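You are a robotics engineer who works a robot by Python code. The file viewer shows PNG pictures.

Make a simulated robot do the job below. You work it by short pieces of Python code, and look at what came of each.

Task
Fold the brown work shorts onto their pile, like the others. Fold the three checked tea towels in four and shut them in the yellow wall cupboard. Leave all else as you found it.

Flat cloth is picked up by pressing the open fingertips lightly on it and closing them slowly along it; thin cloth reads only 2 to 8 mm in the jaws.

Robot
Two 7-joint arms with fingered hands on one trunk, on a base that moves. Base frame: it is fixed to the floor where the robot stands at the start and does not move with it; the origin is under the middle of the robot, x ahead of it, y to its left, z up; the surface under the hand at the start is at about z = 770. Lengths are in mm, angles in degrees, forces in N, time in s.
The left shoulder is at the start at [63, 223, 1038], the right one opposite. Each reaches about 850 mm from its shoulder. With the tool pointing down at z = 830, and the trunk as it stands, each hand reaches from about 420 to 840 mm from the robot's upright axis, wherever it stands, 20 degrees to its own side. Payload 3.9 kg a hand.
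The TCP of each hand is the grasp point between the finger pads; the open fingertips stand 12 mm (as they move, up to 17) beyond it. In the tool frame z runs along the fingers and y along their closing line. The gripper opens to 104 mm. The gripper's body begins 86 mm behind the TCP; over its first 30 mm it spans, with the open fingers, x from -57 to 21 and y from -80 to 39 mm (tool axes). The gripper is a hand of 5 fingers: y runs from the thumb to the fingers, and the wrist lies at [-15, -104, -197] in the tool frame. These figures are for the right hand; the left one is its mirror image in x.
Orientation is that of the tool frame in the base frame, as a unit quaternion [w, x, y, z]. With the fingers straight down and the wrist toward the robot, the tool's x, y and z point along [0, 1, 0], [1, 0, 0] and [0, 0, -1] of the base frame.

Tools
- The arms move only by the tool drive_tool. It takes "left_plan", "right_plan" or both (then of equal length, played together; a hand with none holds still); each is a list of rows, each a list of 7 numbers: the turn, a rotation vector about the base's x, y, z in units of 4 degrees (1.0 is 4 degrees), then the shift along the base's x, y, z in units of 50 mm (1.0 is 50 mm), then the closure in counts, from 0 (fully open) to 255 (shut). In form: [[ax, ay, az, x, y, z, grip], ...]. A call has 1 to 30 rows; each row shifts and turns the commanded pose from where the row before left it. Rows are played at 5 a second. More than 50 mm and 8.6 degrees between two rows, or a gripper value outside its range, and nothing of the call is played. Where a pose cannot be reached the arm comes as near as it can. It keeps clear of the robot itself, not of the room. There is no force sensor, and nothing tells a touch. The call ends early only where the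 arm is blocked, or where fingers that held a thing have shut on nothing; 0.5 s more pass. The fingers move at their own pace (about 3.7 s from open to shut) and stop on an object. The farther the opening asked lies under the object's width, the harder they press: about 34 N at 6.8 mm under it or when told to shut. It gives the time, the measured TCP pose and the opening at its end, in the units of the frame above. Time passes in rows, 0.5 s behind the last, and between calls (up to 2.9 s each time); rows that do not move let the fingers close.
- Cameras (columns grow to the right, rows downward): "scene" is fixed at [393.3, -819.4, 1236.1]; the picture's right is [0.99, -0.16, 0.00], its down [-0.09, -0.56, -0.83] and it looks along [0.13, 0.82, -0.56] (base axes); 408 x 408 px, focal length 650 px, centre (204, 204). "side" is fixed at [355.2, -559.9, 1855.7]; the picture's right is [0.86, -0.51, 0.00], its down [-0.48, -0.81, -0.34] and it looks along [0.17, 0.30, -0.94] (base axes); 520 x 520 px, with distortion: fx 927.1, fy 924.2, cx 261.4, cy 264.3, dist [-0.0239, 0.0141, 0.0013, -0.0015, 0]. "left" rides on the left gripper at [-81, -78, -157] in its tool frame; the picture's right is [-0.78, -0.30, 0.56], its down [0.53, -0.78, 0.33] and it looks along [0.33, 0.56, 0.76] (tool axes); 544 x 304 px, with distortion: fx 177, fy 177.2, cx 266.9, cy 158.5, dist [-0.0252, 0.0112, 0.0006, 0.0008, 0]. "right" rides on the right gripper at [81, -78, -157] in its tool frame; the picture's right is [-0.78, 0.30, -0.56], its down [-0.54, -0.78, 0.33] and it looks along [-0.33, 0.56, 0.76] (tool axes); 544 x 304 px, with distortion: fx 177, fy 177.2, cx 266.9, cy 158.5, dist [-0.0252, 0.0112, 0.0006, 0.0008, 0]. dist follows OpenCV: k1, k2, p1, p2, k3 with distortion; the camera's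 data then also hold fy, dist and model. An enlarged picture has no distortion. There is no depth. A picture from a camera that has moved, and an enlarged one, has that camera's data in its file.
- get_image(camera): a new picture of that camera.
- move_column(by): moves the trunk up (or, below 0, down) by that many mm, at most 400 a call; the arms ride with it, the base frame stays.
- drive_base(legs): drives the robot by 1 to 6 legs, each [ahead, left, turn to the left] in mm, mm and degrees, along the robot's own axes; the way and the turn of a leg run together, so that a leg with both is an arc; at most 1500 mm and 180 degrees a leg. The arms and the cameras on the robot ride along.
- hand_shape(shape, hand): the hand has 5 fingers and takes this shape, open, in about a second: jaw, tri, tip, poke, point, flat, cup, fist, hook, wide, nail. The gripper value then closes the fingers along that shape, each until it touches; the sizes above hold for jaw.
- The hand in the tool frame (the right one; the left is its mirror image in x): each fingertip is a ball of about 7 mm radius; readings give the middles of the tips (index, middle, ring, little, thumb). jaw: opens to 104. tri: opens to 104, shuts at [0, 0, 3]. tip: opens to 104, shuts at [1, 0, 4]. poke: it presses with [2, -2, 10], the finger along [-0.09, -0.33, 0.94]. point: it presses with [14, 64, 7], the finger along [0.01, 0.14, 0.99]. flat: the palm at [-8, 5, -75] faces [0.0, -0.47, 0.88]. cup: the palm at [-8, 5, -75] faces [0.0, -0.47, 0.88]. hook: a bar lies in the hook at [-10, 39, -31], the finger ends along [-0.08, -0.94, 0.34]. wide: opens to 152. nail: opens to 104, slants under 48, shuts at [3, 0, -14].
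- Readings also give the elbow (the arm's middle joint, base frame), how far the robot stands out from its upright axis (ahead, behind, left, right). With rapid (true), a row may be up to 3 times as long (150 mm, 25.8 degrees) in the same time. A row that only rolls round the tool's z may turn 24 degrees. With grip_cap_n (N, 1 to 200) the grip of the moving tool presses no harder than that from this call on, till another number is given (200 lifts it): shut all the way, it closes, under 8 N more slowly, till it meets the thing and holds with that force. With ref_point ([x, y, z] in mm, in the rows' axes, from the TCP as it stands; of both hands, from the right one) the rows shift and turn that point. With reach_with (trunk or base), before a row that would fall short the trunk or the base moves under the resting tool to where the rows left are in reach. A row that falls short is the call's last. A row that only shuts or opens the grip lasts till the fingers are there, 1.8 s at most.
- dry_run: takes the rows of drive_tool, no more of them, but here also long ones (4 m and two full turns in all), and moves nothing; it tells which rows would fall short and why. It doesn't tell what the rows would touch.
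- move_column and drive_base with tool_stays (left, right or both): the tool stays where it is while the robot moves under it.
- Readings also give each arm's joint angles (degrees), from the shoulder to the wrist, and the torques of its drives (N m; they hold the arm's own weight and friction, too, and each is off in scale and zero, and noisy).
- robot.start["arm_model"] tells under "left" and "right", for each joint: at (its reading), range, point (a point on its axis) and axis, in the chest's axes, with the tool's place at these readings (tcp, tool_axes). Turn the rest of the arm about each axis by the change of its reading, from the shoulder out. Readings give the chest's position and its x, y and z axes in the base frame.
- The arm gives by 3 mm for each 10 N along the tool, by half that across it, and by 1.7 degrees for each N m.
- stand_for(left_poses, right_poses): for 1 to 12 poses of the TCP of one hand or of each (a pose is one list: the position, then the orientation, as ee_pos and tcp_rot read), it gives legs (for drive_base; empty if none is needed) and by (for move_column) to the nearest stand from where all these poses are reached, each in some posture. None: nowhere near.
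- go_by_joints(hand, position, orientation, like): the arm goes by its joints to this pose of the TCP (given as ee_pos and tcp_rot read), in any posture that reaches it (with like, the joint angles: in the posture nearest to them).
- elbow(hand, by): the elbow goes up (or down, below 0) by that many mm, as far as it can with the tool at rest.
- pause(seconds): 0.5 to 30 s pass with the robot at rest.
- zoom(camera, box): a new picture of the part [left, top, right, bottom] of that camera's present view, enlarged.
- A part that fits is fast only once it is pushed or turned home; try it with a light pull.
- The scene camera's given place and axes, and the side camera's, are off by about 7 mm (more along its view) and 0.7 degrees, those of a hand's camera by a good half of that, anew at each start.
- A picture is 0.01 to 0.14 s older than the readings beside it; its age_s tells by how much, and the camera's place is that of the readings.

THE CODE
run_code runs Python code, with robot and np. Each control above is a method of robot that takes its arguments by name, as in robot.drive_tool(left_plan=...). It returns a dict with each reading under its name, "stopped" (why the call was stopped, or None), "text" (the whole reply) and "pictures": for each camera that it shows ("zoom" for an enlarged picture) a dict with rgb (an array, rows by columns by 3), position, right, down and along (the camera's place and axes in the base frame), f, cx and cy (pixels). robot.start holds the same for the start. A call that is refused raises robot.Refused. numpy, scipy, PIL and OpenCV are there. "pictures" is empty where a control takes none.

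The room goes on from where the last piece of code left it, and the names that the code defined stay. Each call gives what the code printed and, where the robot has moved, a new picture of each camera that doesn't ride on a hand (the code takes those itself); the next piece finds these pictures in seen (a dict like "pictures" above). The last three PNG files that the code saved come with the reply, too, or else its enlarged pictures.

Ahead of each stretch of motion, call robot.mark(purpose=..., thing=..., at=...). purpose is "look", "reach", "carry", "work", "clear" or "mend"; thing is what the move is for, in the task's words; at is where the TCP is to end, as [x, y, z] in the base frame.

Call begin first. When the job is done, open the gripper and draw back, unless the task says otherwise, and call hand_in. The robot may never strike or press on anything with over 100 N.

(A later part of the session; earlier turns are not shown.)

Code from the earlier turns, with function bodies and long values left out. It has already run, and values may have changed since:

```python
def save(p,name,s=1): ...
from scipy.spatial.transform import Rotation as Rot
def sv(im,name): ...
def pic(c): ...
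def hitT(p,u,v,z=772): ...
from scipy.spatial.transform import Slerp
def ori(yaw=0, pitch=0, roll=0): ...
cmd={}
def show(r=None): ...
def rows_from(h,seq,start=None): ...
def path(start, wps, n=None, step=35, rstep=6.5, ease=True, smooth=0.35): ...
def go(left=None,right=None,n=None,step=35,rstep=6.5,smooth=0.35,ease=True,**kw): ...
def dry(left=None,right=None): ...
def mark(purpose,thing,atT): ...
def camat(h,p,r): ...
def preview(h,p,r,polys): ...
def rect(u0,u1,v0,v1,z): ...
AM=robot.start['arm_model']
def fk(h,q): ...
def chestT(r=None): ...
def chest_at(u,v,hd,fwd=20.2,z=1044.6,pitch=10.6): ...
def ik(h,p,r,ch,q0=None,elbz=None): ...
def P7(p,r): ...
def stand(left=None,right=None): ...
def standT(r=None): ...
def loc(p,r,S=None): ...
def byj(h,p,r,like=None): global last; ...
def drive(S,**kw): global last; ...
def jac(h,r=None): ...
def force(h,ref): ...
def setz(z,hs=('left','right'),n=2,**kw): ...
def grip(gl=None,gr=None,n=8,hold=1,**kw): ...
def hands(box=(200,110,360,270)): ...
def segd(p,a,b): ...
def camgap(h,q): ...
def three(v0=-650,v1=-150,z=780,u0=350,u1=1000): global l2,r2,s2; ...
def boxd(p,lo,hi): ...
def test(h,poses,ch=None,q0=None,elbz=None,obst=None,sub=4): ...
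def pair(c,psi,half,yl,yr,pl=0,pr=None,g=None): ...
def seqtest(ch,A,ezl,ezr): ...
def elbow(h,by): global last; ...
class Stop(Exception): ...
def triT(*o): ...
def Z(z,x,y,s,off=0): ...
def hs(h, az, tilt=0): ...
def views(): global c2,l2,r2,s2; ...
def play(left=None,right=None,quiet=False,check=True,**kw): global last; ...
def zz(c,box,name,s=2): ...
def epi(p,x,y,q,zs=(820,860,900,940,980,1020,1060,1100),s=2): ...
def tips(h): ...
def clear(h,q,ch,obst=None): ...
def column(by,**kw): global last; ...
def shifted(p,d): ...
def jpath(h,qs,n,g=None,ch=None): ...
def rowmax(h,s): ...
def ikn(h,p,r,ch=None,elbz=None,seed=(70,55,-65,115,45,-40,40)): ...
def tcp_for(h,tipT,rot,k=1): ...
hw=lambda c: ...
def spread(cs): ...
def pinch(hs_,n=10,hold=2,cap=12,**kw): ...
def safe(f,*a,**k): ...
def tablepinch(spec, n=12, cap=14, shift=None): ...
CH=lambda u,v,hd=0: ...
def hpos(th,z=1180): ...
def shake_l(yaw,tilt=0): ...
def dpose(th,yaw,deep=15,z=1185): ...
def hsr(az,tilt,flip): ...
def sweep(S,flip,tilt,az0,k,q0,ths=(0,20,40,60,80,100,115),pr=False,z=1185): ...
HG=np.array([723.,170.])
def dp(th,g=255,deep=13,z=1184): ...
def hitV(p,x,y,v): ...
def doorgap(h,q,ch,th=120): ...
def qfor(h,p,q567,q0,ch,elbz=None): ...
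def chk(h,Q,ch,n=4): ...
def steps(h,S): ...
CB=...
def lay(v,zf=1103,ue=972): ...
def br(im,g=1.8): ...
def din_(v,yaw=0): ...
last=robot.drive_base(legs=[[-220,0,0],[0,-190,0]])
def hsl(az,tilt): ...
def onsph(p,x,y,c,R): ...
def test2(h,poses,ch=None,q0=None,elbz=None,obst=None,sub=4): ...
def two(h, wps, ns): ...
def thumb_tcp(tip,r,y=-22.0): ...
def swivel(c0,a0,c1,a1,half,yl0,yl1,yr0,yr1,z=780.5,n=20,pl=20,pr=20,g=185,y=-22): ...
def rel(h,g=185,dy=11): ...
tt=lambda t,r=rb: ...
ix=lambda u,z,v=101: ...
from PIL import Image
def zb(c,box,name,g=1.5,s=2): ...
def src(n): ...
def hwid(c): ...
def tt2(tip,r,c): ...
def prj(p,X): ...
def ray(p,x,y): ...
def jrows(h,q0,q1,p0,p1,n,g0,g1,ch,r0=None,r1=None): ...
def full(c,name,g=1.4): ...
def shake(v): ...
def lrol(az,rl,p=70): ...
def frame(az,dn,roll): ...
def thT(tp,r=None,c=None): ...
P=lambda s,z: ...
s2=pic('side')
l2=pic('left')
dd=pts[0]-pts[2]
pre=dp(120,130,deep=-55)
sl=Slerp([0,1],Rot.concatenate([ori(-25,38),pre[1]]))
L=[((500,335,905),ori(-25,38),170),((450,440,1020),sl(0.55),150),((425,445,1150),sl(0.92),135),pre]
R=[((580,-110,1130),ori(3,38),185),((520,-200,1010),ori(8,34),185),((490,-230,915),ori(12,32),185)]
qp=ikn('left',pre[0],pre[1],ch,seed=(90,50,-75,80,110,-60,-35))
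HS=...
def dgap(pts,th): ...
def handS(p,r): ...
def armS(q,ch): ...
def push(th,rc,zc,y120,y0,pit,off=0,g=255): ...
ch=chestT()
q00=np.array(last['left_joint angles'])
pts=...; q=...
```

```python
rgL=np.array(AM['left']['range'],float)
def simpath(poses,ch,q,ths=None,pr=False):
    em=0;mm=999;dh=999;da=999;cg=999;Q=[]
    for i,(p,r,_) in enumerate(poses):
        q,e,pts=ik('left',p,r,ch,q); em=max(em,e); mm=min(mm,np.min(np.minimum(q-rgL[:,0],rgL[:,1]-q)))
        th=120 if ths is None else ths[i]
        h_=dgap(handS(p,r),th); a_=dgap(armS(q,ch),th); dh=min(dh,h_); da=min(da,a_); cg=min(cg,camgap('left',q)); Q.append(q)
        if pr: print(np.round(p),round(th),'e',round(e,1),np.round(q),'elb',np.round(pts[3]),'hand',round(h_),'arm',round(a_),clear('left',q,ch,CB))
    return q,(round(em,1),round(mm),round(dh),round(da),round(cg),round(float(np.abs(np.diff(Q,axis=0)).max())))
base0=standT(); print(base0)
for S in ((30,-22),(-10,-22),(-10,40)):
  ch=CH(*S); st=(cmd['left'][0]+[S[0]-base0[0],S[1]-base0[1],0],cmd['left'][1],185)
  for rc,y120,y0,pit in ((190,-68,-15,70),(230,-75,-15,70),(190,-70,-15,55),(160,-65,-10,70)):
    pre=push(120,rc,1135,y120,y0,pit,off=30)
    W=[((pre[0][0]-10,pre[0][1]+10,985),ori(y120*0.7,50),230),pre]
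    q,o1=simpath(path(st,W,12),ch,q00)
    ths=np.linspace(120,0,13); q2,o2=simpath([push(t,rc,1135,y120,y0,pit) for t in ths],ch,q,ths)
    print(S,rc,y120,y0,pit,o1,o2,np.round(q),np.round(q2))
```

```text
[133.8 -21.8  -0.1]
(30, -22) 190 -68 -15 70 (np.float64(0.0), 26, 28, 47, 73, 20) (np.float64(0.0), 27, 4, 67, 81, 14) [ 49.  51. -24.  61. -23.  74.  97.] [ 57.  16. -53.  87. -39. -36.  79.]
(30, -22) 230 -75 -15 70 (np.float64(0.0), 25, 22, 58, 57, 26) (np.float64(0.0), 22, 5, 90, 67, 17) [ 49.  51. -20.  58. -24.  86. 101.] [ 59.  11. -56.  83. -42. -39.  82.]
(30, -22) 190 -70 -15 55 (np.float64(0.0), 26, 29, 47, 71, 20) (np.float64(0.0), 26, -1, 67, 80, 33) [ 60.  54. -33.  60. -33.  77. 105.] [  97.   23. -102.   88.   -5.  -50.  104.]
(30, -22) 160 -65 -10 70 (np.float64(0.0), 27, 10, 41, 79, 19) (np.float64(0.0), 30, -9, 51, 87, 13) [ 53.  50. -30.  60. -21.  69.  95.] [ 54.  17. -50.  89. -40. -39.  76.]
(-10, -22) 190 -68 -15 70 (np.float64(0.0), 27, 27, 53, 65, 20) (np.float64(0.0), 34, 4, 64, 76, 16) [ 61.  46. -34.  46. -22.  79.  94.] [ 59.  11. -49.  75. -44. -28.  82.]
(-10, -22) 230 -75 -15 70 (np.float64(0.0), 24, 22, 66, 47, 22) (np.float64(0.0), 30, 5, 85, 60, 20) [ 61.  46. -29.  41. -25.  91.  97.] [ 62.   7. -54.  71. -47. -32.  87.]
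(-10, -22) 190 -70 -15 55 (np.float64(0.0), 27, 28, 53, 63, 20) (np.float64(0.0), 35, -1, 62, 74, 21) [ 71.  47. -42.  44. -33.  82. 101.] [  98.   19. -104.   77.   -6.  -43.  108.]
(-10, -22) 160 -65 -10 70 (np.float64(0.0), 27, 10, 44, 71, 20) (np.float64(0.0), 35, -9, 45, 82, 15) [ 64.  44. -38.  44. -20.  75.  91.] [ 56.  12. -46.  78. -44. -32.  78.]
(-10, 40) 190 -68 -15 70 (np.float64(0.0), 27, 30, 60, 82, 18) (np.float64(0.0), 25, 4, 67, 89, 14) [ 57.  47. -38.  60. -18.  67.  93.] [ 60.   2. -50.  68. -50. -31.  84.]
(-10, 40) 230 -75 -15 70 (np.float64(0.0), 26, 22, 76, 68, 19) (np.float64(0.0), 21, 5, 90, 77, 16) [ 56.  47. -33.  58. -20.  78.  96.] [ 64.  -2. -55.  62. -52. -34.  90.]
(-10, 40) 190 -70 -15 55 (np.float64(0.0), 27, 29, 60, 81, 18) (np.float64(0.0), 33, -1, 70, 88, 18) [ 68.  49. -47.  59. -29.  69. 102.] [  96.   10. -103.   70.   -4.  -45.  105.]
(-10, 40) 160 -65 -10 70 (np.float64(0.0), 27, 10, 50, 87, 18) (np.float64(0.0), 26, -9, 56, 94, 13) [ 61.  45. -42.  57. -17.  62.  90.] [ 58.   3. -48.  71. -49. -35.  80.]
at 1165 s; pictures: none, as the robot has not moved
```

```python
S0=(0,20); ch=CH(*S0); sh=np.array([S0[0]-base0[0],S0[1]-base0[1],0]); st=(cmd['left'][0]+sh,cmd['left'][1],185)
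PA=dict(rc=230,zc=1130,y120=-70,y0=-15,pit=72)
pre=push(120,off=28,**PA)
WL=[((pre[0][0]-12,pre[0][1]+14,975),ori(-48,50),230),pre]
SLa=path(st,WL,13); print(steps('left',SLa))
q,o1=simpath(SLa,ch,q00,pr=True)
ths=np.linspace(120,0,13); q2,o2=simpath([push(t,**PA) for t in ths],ch,q,ths,pr=True)
for th in (120,60,0):
    p,r,_=push(th,**PA); print(th,[round(dgap([s_],th)) for s_ in handS(p,r)])
WR=[((570,-110,1130),ori(3,38),160),((500,-200,1010),ori(8,34),100),((470,-230,930),ori(10,32),40)]
qr=test2('right',WR,ch=ch); print([doorgap('right',qr,ch,t) for t in (0,20,40,60,90)])
```

```text
(np.float64(8.3), np.float64(141.8))
[502. 205. 875.] 120 e 0.0 [ 31.  51. -63. 118. -28. -56.  86.] elb [134. 487. 999.] hand 114 arm 143 (296, 116)
[505. 218. 885.] 120 e 0.0 [ 31.  55. -62. 118. -28. -48.  89.] elb [ 125.  505. 1018.] hand 98 arm 122 (292, 120)
[508. 233. 897.] 120 e 0.0 [ 31.  60. -60. 117. -29. -37.  92.] elb [ 114.  521. 1039.] hand 81 arm 102 (289, 114)
[513. 252. 911.] 120 e 0.0 [ 30.  65. -56. 114. -33. -24.  99.] elb [ 100.  535. 1057.] hand 64 arm 84 (288, 112)
[517. 273. 927.] 120 e 0.0 [ 21.  65. -41. 109. -39.  -7. 102.] elb [  80.  537. 1053.] hand 49 arm 77 (288, 116)
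[523. 296. 945.] 120 e 0.0 [ 15.  63. -27. 102. -35.  12.  96.] elb [  72.  532. 1039.] hand 39 arm 81 (290, 128)
[528. 319. 965.] 120 e 0.0 [ 18.  62. -23.  93. -31.  30.  93.] elb [  82.  529. 1038.] hand 38 arm 100 (295, 141)
[533. 330. 992.] 120 e 0.0 [ 25.  60. -23.  85. -30.  44.  92.] elb [ 101.  525. 1038.] hand 32 arm 117 (295, 156)
[ 536.  330. 1028.] 120 e 0.0 [ 30.  58. -22.  80. -27.  53.  92.] elb [ 119.  517. 1036.] hand 19 arm 116 (290, 171)
[ 538.  327. 1060.] 120 e 0.0 [ 35.  55. -22.  75. -25.  59.  93.] elb [ 138.  510. 1036.] hand 17 arm 113 (286, 185)
[ 540.  324. 1087.] 120 e 0.0 [ 39.  53. -22.  71. -24.  65.  95.] elb [ 156.  502. 1038.] hand 23 arm 111 (282, 196)
[ 542.  322. 1111.] 120 e 0.0 [ 43.  51. -22.  68. -23.  69.  96.] elb [ 172.  494. 1041.] hand 28 arm 110 (278, 201)
[ 544.  320. 1131.] 120 e 0.0 [ 47.  49. -23.  64. -22.  73.  97.] elb [ 187.  487. 1044.] hand 32 arm 109 (274, 205)
[ 530.  296. 1131.] 120 e 0.0 [ 42.  50. -22.  73. -21.  67.  97.] elb [ 172.  492. 1036.] hand 5 arm 84 (266, 203)
[ 511.  260. 1131.] 110 e 0.0 [ 33.  52. -18.  88. -21.  53.  95.] elb [ 141.  500. 1023.] hand 6 arm 92 (262, 207)
[ 499.  222. 1131.] 100 e 0.0 [ 28.  53. -17. 100. -23.  40.  94.] elb [ 124.  501. 1013.] hand 6 arm 100 (257, 209)
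[ 494.  182. 1131.] 90 e 0.0 [ 26.  51. -20. 109. -26.  26.  94.] elb [ 122.  497. 1005.] hand 7 arm 109 (251, 210)
[ 496.  142. 1131.] 80 e 0.0 [ 29.  50. -27. 115. -30.  13.  94.] elb [ 134.  489. 1002.] hand 8 arm 118 (245, 211)
[ 505.  103. 1131.] 70 e 0.0 [ 35.  47. -37. 117. -32.  -1.  92.] elb [ 159.  477. 1004.] hand 9 arm 127 (238, 209)
[ 520.   67. 1131.] 60 e 0.0 [ 41.  42. -46. 117. -31. -12.  87.] elb [ 190.  454. 1003.] hand 9 arm 135 (229, 196)
[ 542.   33. 1131.] 50 e 0.0 [ 46.  35. -51. 114. -32. -21.  83.] elb [219. 420. 998.] hand 10 arm 144 (216, 172)
[ 569.    4. 1131.] 40 e 0.0 [ 48.  27. -53. 108. -34. -27.  80.] elb [243. 380. 992.] hand 10 arm 153 (195, 152)
[ 601.  -20. 1131.] 30 e 0.0 [ 50.  19. -54. 100. -37. -30.  78.] elb [262. 339. 990.] hand 10 arm 162 (169, 140)
[ 636.  -39. 1131.] 20 e 0.0 [ 52.  12. -53.  91. -42. -31.  79.] elb [276. 298. 993.] hand 10 arm 171 (139, 143)
[ 674.  -50. 1131.] 10 e 0.0 [ 55.   5. -52.  80. -49. -32.  82.] elb [ 287.  260. 1002.] hand 10 arm 169 (106, 159)
[ 713.  -55. 1131.] 0 e 0.0 [ 59.  -1. -50.  67. -57. -32.  89.] elb [ 299.  226. 1020.] hand 10 arm 163 (72, 186)
120 [5, 12, 26, 42, 69, 26, 41, 57, 20, 27, 16, 7, 29, 84, 55, 74]
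60 [9, 23, 48, 53, 66, 28, 36, 48, 27, 58, 69, 57, 82, 135, 87, 119]
0 [10, 26, 51, 45, 40, 20, 19, 22, 25, 58, 87, 53, 98, 163, 140, 171]
   r [ 570. -110. 1130.] e 0.0 q [ 87.  45. -78. 118.  20. -74.  76.] elb [ 264. -417. 1175.] cam 107 cup/table [168 292] door 216
   r [ 500. -200. 1010.] e 0.0 q [ 72.  69. -84. 130.   7. -54.  82.] elb [ 149. -499. 1146.] cam 107 cup/table [205 258] door 308
   r [ 470. -230.  930.] e 0.0 q [ 61.  74. -88. 128. -11. -45.  92.] elb [ 111. -511. 1135.] cam 107 cup/table [261 180] door 411
[256, 174, 137, 174, 314]
at 1165 s; pictures: none, as the robot has not moved
```

```python
PA=dict(rc=230,zc=1130,y120=-74,y0=-15,pit=72)
pre=push(120,off=30,**PA)
mark('reach','yellow wall cupboard door',pre[0])
drive((0,20,0))
WL=[((pre[0][0]-4,pre[0][1]+30,972),ori(-50,50),230),(pre[0]+[4,12,-50],ori(-68,66),255),pre]
SLa=path(cmd['left'],WL,15); SRa=path(cmd['right'],WR,15); print(steps('left',SLa),steps('right',SRa))
q,o1=simpath(SLa,chestT(),np.array(last['left_joint angles']),pr=True)
print(robot.dry_run(left_plan=rows_from('left',SLa),right_plan=rows_from('right',SRa))['text'][:400])
r2=pic('right'); save(r2,'b.png',2); l2=pic('left'); save(l2,'a.png',2)
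```

```text
t 1167.5 stopped: None
  left [497.  192.9 864.8] ypr [ 0.2 37.8 -0. ] w 29.0 err [0. 0. 0.] elb [137.  466.4 984. ] q [ 30.2  46.7 -63.7 117.4 -29.  -62.4  84.9]
  right [ 630.6  -50.2 1194.8] ypr [ 0.  40.   0.1] w 26.8 err [0. 0. 0.] elb [ 314.7 -340.1 1208. ] q [ 94.5  27.6 -77.3  99.3  21.9 -76.5  72.6]
  base [-1.1 14.4] 0.0 chest [ -22.5   17.2 1189.7] trunk [-304.0, 87.0]
(np.float64(7.6), np.float64(29.6)) (np.float64(1.3), np.float64(32.6))
[500. 204. 873.] 120 e 0.0 [ 31.  51. -63. 118. -28. -56.  86.] elb [132. 484. 999.] hand 116 arm 145 (297, 114)
[504. 217. 881.] 120 e 0.0 [ 31.  55. -62. 118. -28. -49.  88.] elb [ 124.  500. 1016.] hand 102 arm 126 (294, 119)
[508. 231. 891.] 120 e 0.0 [ 31.  60. -61. 116. -29. -40.  92.] elb [ 115.  516. 1035.] hand 87 arm 107 (291, 112)
[512. 248. 902.] 120 e 0.0 [ 31.  64. -58. 114. -32. -28.  97.] elb [ 104.  528. 1052.] hand 72 arm 91 (289, 108)
[518. 268. 915.] 120 e 0.0 [ 26.  66. -49. 110. -38. -14. 103.] elb [  89.  535. 1058.] hand 60 arm 81 (288, 108)
[524. 289. 930.] 120 e 0.0 [ 17.  63. -32. 104. -37.   4.  99.] elb [  73.  530. 1042.] hand 49 arm 80 (289, 115)
[530. 312. 945.] 120 e 0.0 [ 17.  62. -25.  96. -34.  21.  95.] elb [  76.  526. 1035.] hand 50 arm 93 (293, 127)
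[537. 335. 962.] 120 e 0.0 [ 22.  60. -24.  86. -32.  37.  92.] elb [  93.  522. 1035.] hand 53 arm 117 (299, 138)
[541. 346. 985.] 120 e 0.0 [ 29.  58. -24.  77. -31.  51.  91.] elb [ 115.  516. 1036.] hand 49 arm 132 (300, 151)
[ 544.  345. 1014.] 120 e 0.0 [ 34.  56. -24.  71. -29.  60.  91.] elb [ 135.  508. 1035.] hand 41 arm 133 (295, 162)
[ 546.  340. 1043.] 120 e 0.0 [ 39.  53. -24.  67. -28.  67.  92.] elb [ 154.  499. 1037.] hand 36 arm 131 (289, 174)
[ 548.  336. 1068.] 120 e 0.0 [ 44.  51. -25.  62. -27.  72.  93.] elb [ 172.  491. 1041.] hand 37 arm 129 (283, 186)
[ 547.  331. 1091.] 120 e 0.0 [ 47.  49. -25.  60. -25.  76.  94.] elb [ 186.  484. 1045.] hand 39 arm 125 (279, 195)
[ 547.  326. 1112.] 120 e 0.0 [ 49.  48. -25.  58. -24.  79.  96.] elb [ 197.  479. 1049.] hand 39 arm 117 (275, 200)
[ 545.  322. 1131.] 120 e 0.0 [ 52.  47. -25.  57. -23.  80.  97.] elb [ 205.  474. 1053.] hand 35 arm 109 (271, 206)
every row is in reach
left fingertips at the last pose, as now bent (base frame): [[612.0, 148.0, 1152.0], [622.0, 204.0, 1143.0], [638.0, 213.0, 1142.0], [649.0, 220.0, 1143.0], [612.0, 162.0, 1110.0]]
right fingertips at the last pose, as now bent (base frame): [[407.0, -353.0, 938.0], [359.0, -357.0, 968.0], [349.0, -372.0, 973.0], [344.0, -383.0, 978.0], [370.0, -349.0, 916.0]]
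at 1167 s; pictures: scene, side, b.png, a.png
```

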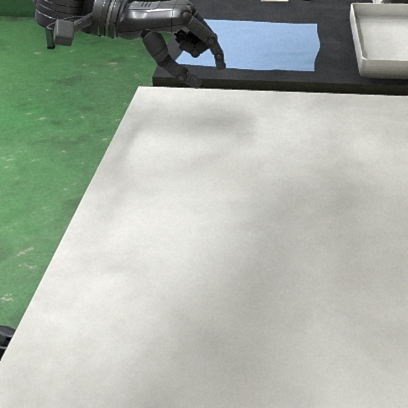

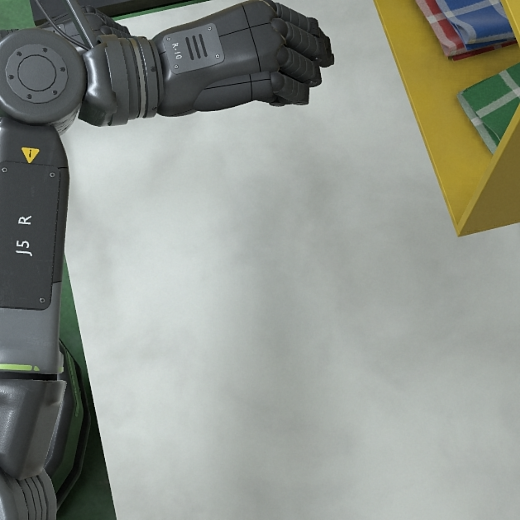

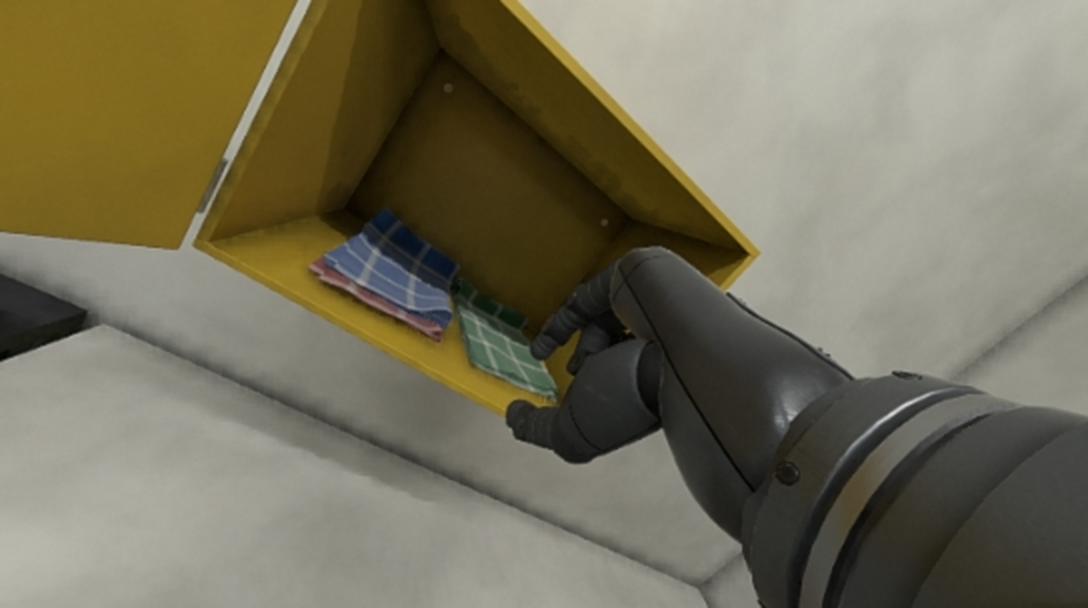

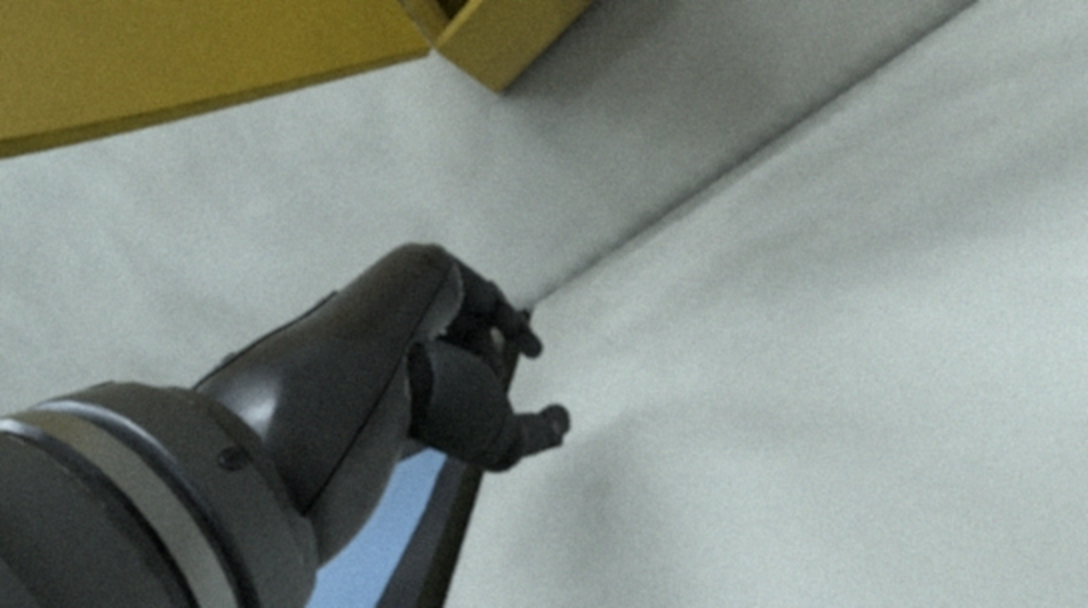

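```python
zr=zz('right',[140,90,300,210],'c.png',2); sv(br(np.array(Image.open('c.png')),1.3),'c.png')
play(left=SLa,right=SRa,grip_cap_n=14)
views(); print(tips('left')[[0,4]])
```

```text
t 1171.8 stopped: None
  left [ 544.6  321.4 1132.1] ypr [-74.   72.   -0.1] w 0.0 err [-0.5 -0.4  0.9] elb [ 210.2  458.3 1040. ] q [ 49.5  42.7 -15.   56.5 -31.6  82.7 101.4]
  right [ 469.5 -229.4  930.5] ypr [10.  31.9 -0.1] w 88.2 err [-0.5  0.6  0.5] elb [ 112.9 -513.8 1131. ] q [ 59.9  73.2 -86.8 128.3  -9.9 -46.1  91.1]
  base [-1.  14.4] 0.0 chest [ -23.3   16.9 1190.5] trunk [-304.0, 87.0]
[[ 544.6  315.7 1134.3]
 [ 545.   320.9 1124.8]]
at 1172 s; pictures: scene, side, c.png, a.png, b.png
```

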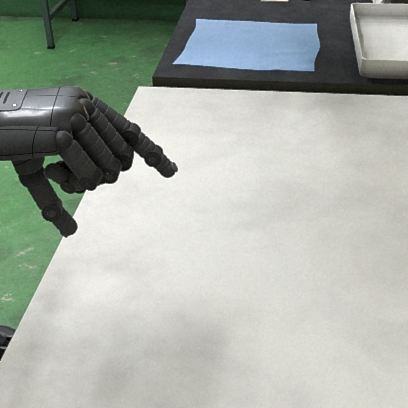

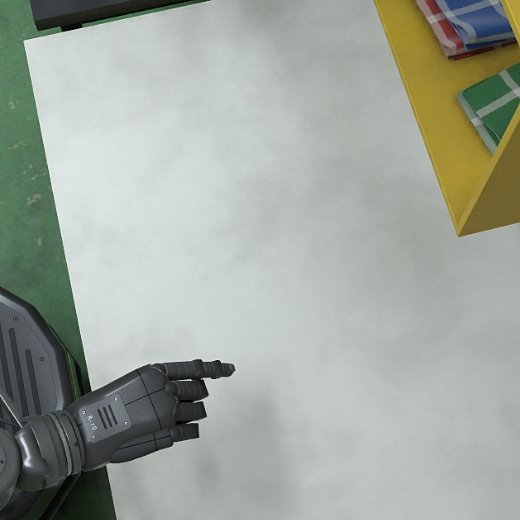

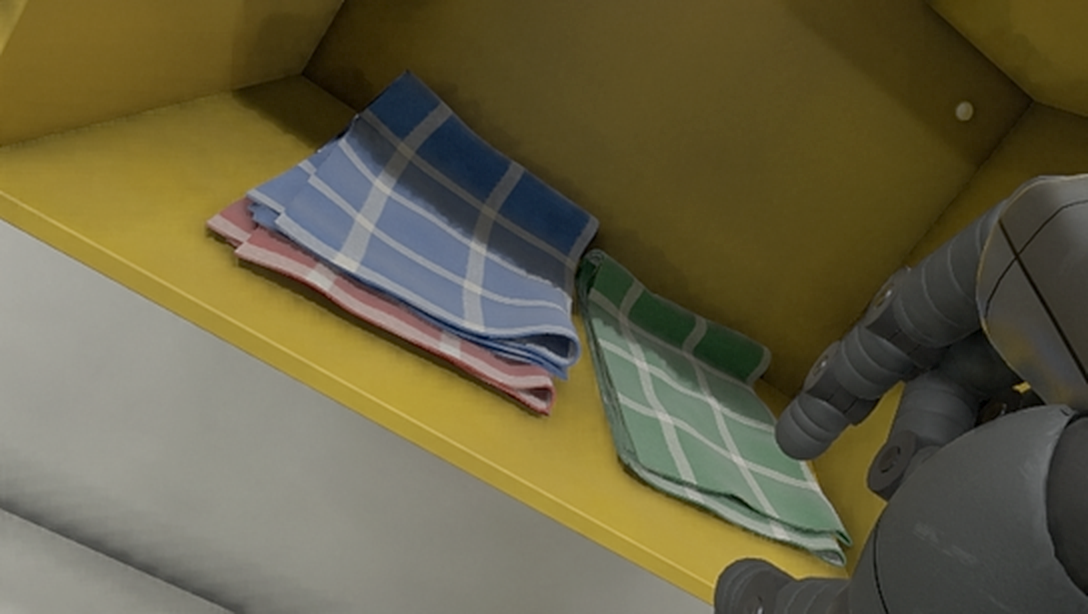

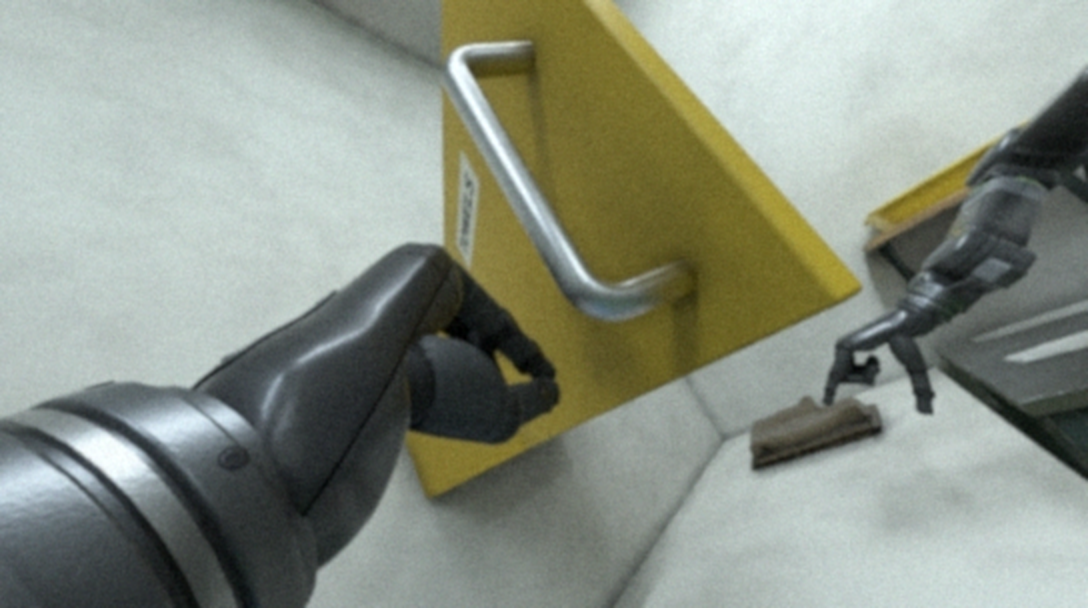

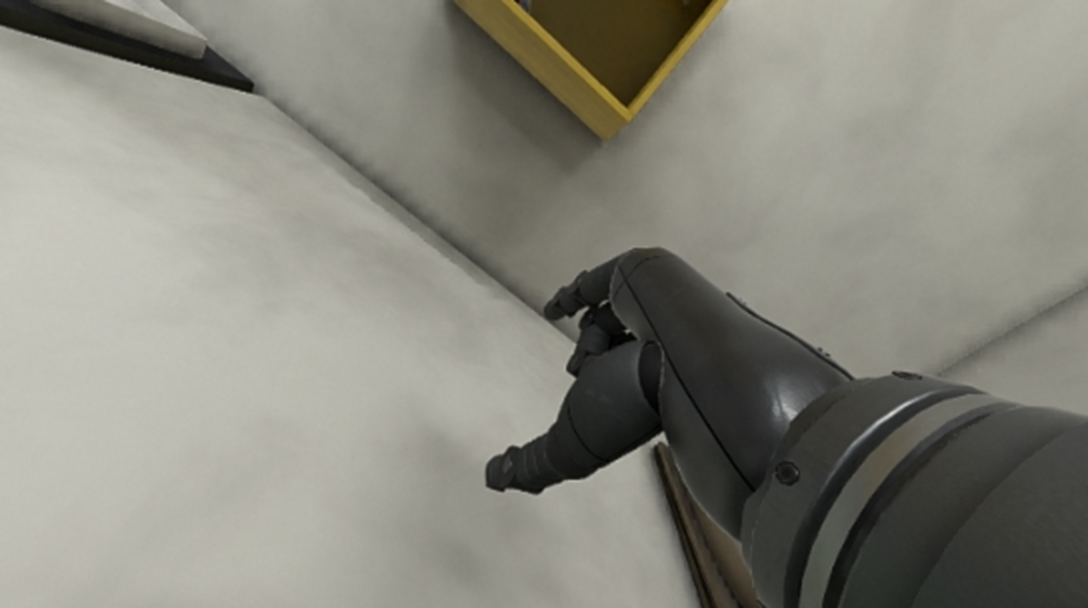

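```python
print(hitT(l2,858/2,293/2,1096),hitT(l2,431/2,498/2,1096))
mark('work','yellow wall cupboard door',push(0,**PA)[0])
t=np.linspace(0,1,25)[1:]; ths=120-116*(t-0.75*np.sin(2*np.pi*t)/(2*np.pi))
S=[push(120,off=o,**PA) for o in (20,10,3)]+[push(x,**PA) for x in ths]
print(steps('left',S))
print(robot.dry_run(left_plan=rows_from('left',S))['text'][:200])
play(left=S)
views(); print(tips('left')[[0,4]])
```

```text
[ 411.6  242.5 1096. ] [2071.3 -406.8 1096. ]
(np.float64(4.1), np.float64(33.6))
every row is in reach
left fingertips at the last pose, as now bent (base frame): [[658.0, -249.0, 1135.0], [616.0, -209.0, 1146.0], [618.0, -191.0, 1144.0], [619.0, -179.0, 1146.0], [655.0, -245.0, 1
t 1178.4 stopped: None
  left [ 697.3  -53.6 1132. ] ypr [-16.9  72.1  -0.1] w 0.0 err [-0.2  0.4  0.8] elb [ 312.9  268.3 1053. ] q [ 65.4   8.2 -66.   73.6 -49.1 -39.9  97.8]
  right [ 469.7 -230.8  930.2] ypr [10.  31.9  0. ] w 88.2 err [-0.3 -0.8  0.2] elb [ 113.2 -514.8 1131. ] q [ 60.   73.2 -86.8 128.5  -9.8 -46.2  91. ]
  base [-1.  14.4] 0.0 chest [ -22.8   14.7 1190.2] trunk [-304.0, 87.0]
[[ 702.4  -57.4 1136.1]
 [ 697.7  -52.6 1125. ]]
at 1178 s; pictures: scene, side, a.png, b.png
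```

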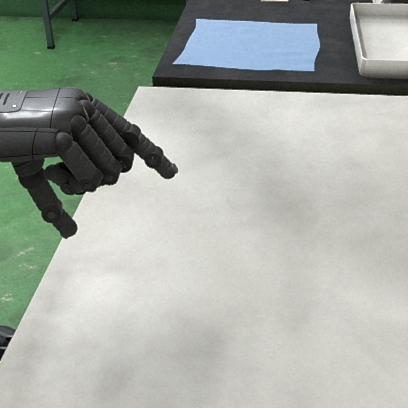

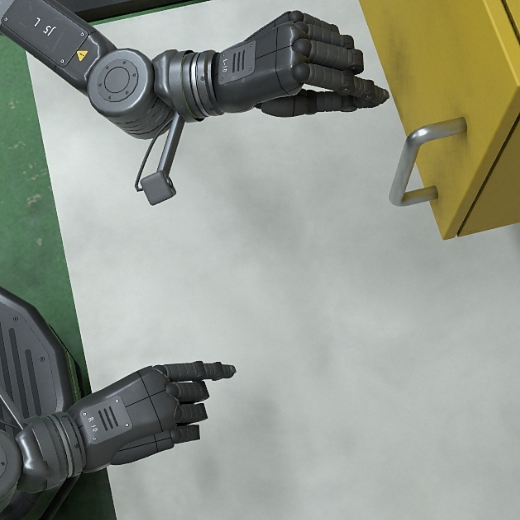

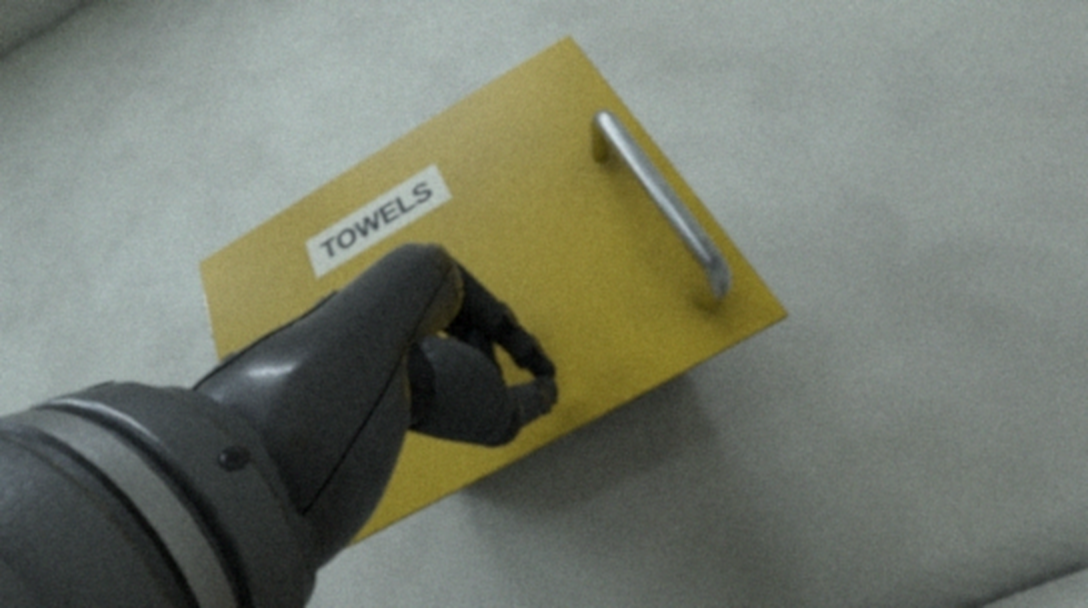

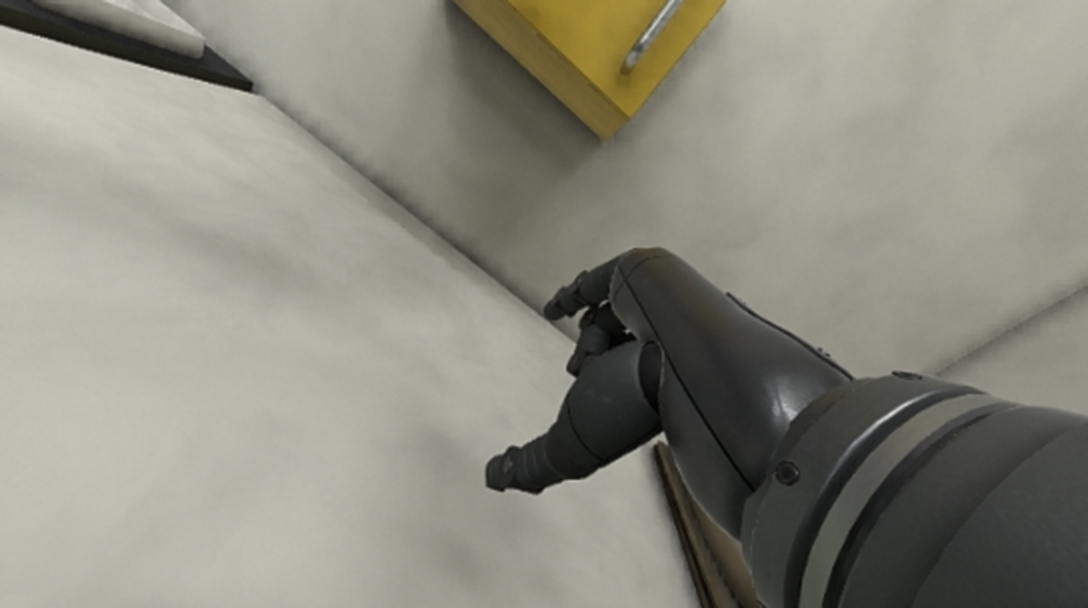

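```python
p0=robot.start['pictures']['side']['rgb']; p1=s2['rgb']
def crop(im,b,s=4): return np.array(Image.fromarray(im[b[1]:b[3],b[0]:b[2]]).resize(((b[2]-b[0])*s,(b[3]-b[1])*s),Image.BICUBIC))
b=(370,90,520,260)
sv(np.hstack([crop(p0,b),crop(p1,b)]),'a.png')
zs=zz('side',[420,170,500,250],'b.png',2)
zs2=zz('side',[350,55,430,135],'c.png',2)
```

```text
at 1178 s; pictures: a.png, b.png, c.png
```

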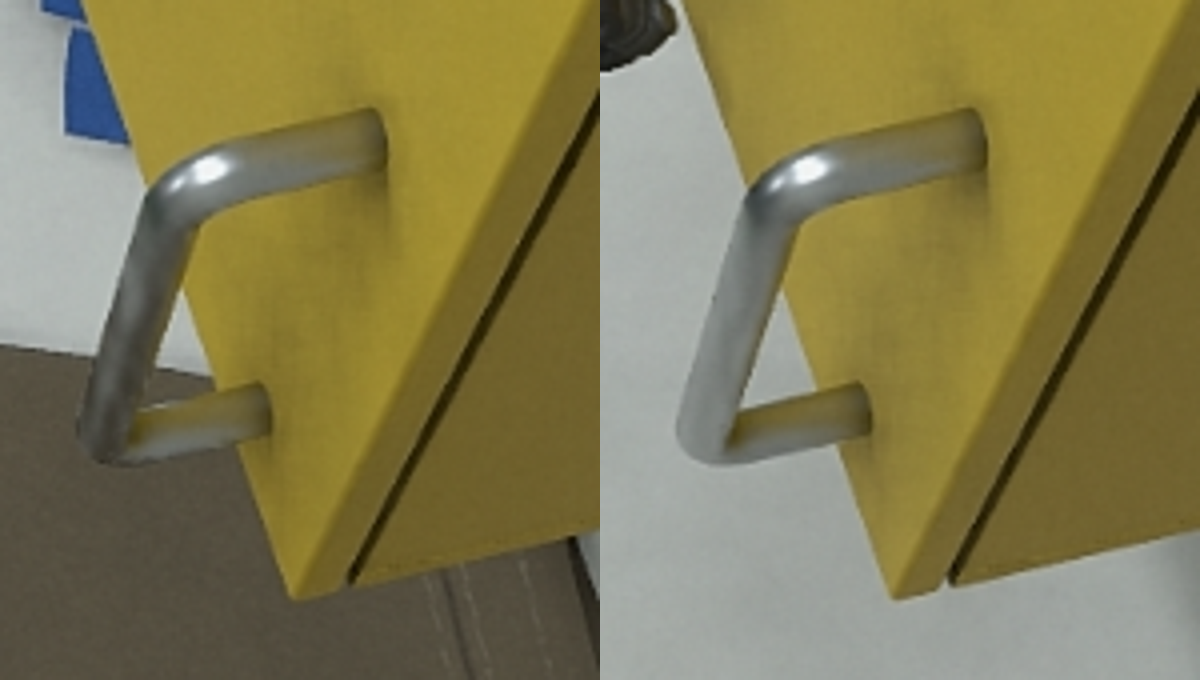

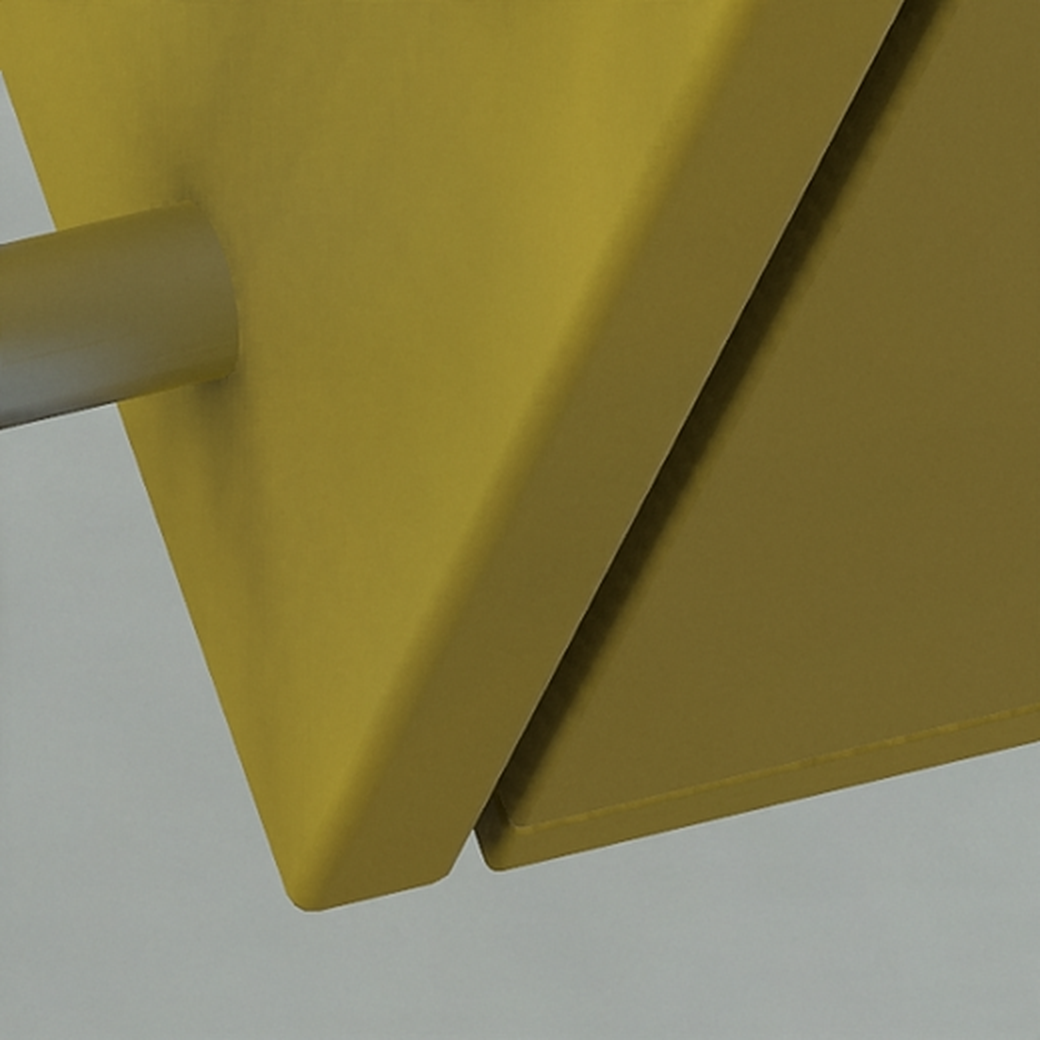

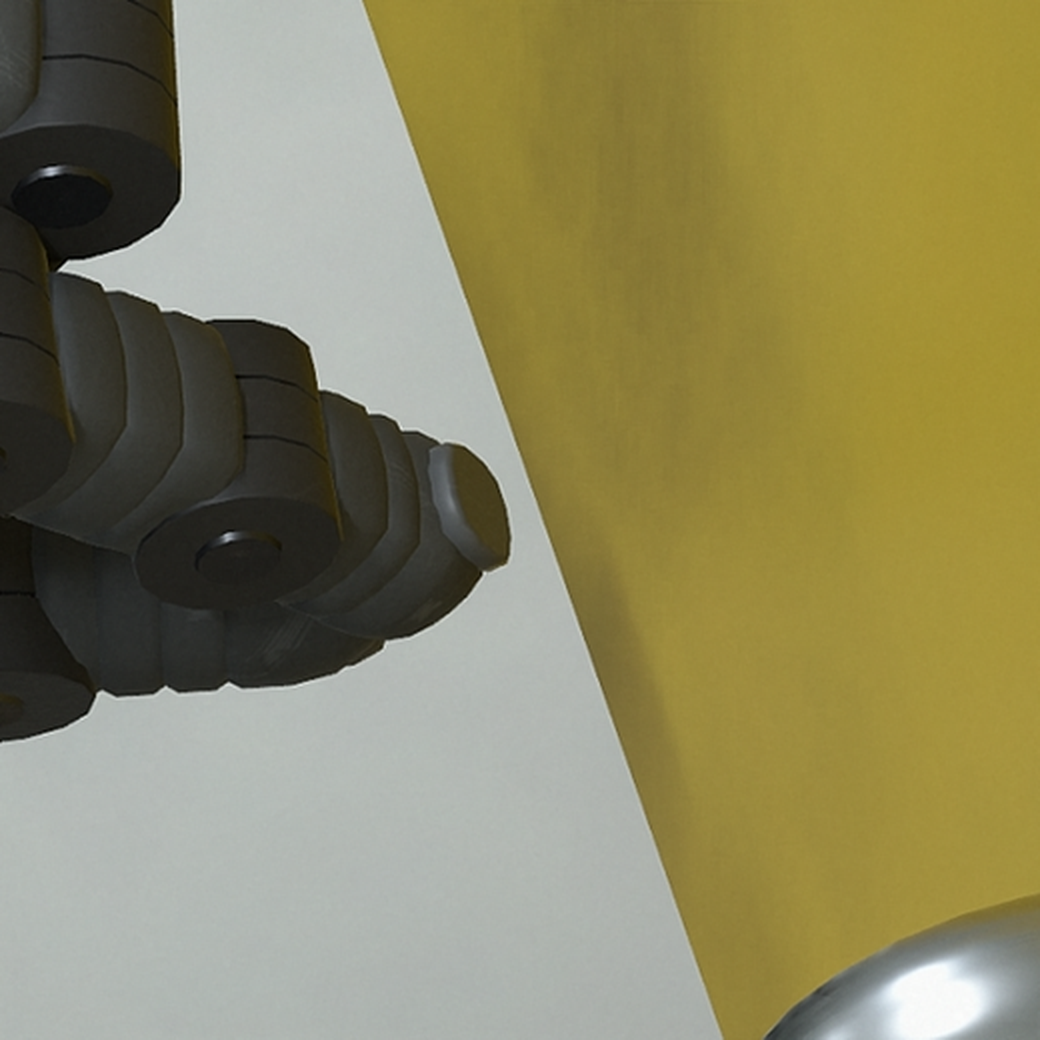

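```python
mark('clear','yellow wall cupboard door',(490,150,960))
WL=[((625,-20,1105),ori(-15,65),200),((490,150,960),ori(-10,42),0)]
test2('left',WL)
go(left=WL,right=[(cmd['right'][0],cmd['right'][1],0)],n=14)
views(); p1=s2['rgb']; b=(370,90,520,260); sv(np.hstack([crop(p0,b),crop(p1,b)]),'a.png')
print(np.abs(p0[120:235,430:520].astype(float)-p1[120:235,430:520]).mean())
zr=zz('right',[300,200,420,304],'b.png',2)
save(l2,'c.png',2)
```

```text
l [ 625.  -20. 1105.] e 0.0 q [ 61.  18. -69.  96. -33. -53.  83.] elb [ 294.  324. 1036.] cam 107 cup/table [103 167] door 50
   l [490. 150. 960.] e 0.0 q [ 46.  51. -71. 128. -19. -63.  82.] elb [ 175.  483. 1036.] cam 107 cup/table [181 166] door 77
t 1182.4 stopped: None
  left [489.4 151.2 961.1] ypr [-10.   42.4  -0. ] w 104.0 err [-0.6  1.2  1.1] elb [ 170.7  483.3 1034. ] q [ 44.9  51.3 -70.1 128.3 -19.6 -62.2  81.3]
  right [ 469.1 -230.3  930.7] ypr [ 9.9 32.1 -0.1] w 98.5 err [-0.9 -0.3  0.7] elb [ 113.2 -514.8 1131. ] q [ 60.   73.3 -86.8 128.4  -9.8 -46.1  91. ]
  base [-1.  14.4] 0.0 chest [ -23.9   16.  1190. ] trunk [-304.0, 87.0]
8.666537842190015
at 1182 s; pictures: scene, side, a.png, b.png, c.png
```

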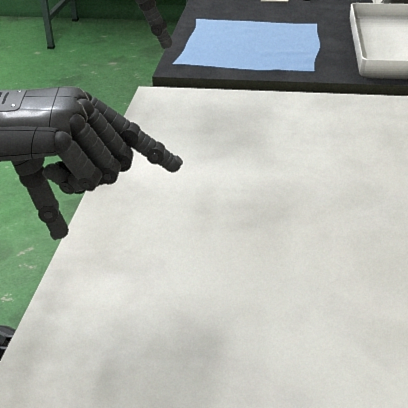

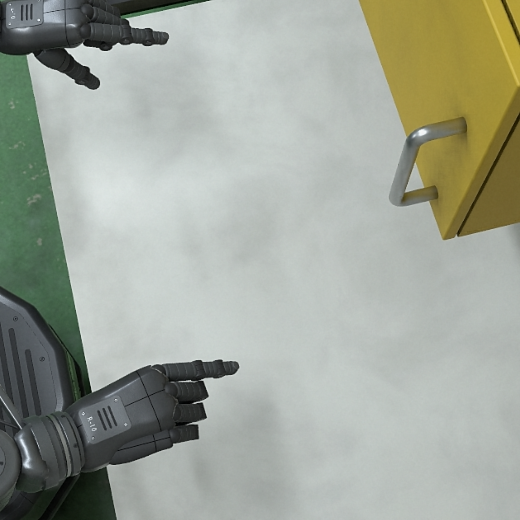

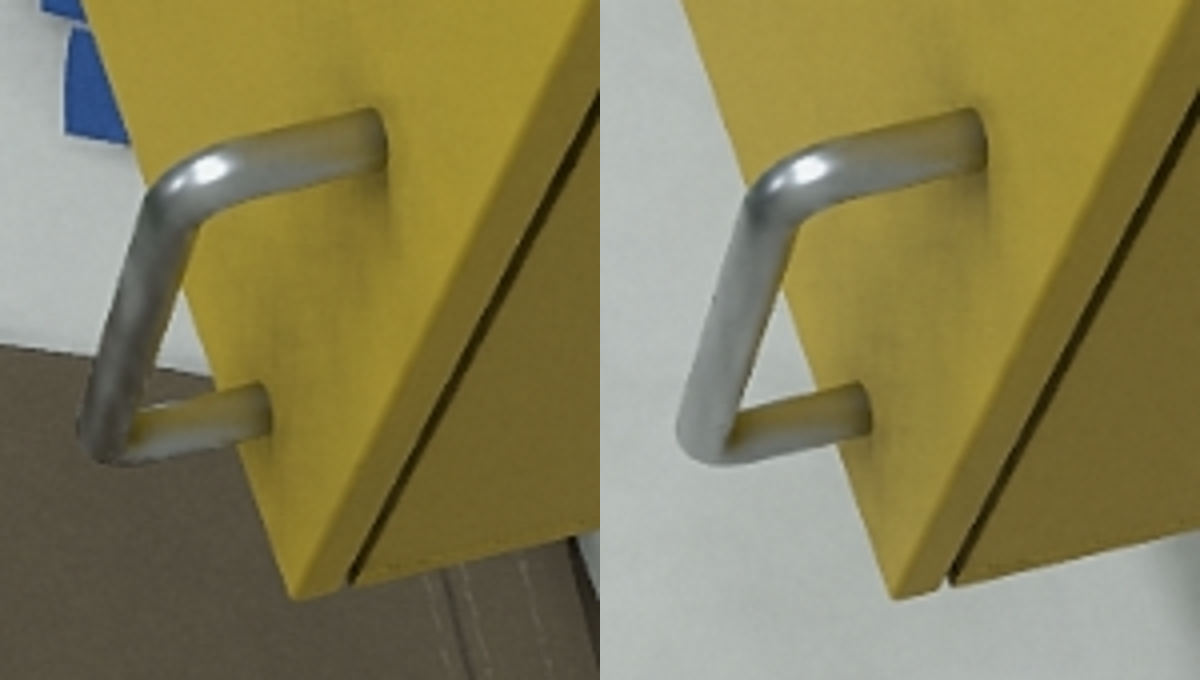

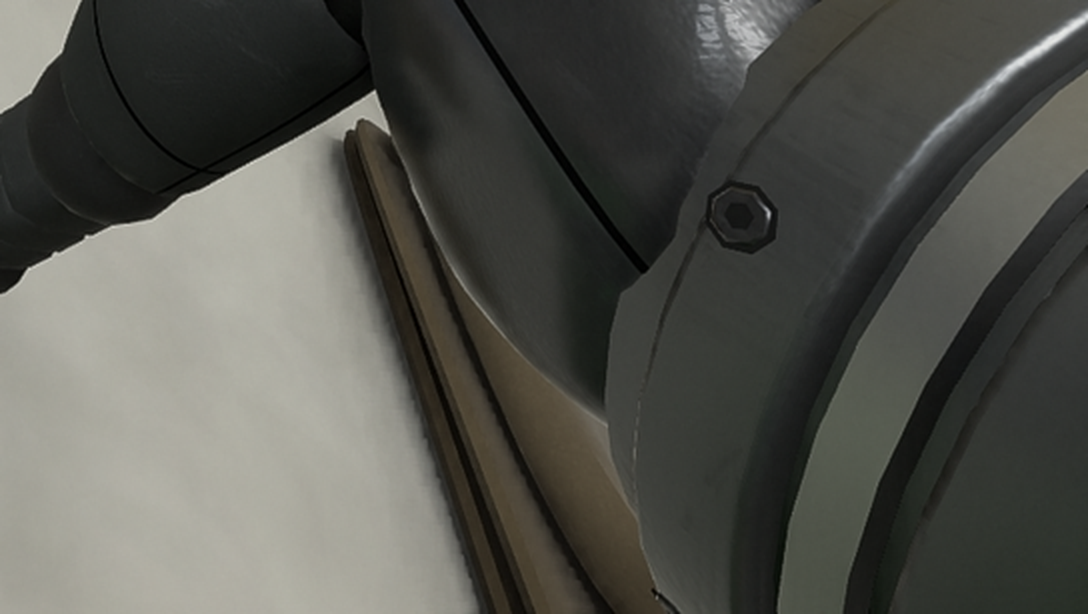

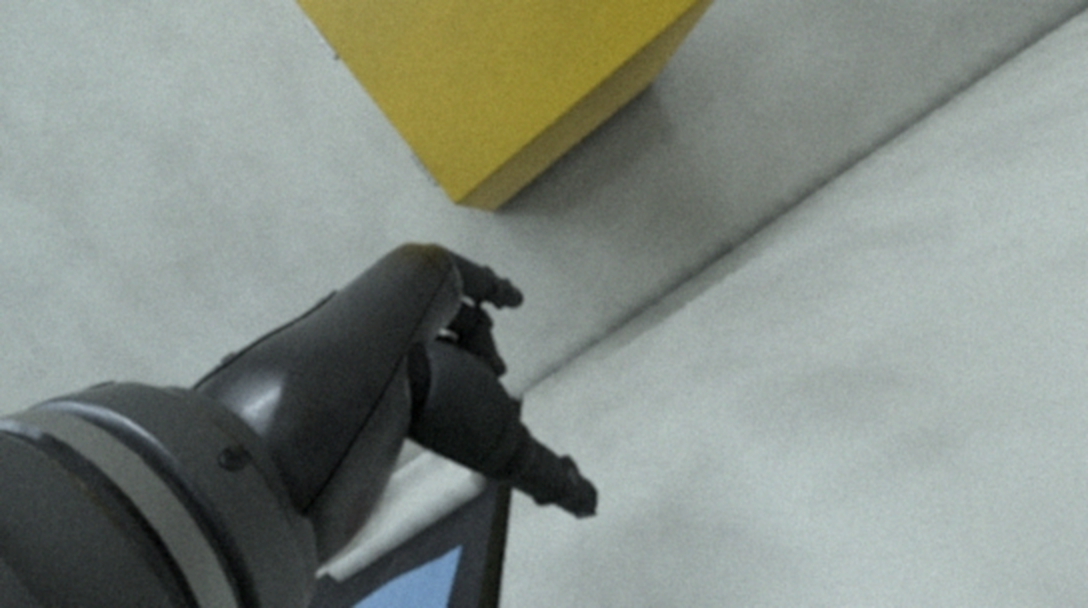

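```python
c0=robot.start['pictures']['scene']['rgb']; c1=pic('scene')['rgb']
sv(np.hstack([crop(c0,(0,0,408,408),2),crop(c1,(0,0,408,408),2)]),'a.png')
sv(np.hstack([p0,pic('side')['rgb']]),'b.png')
```

```text
at 1182 s; pictures: a.png, b.png
```

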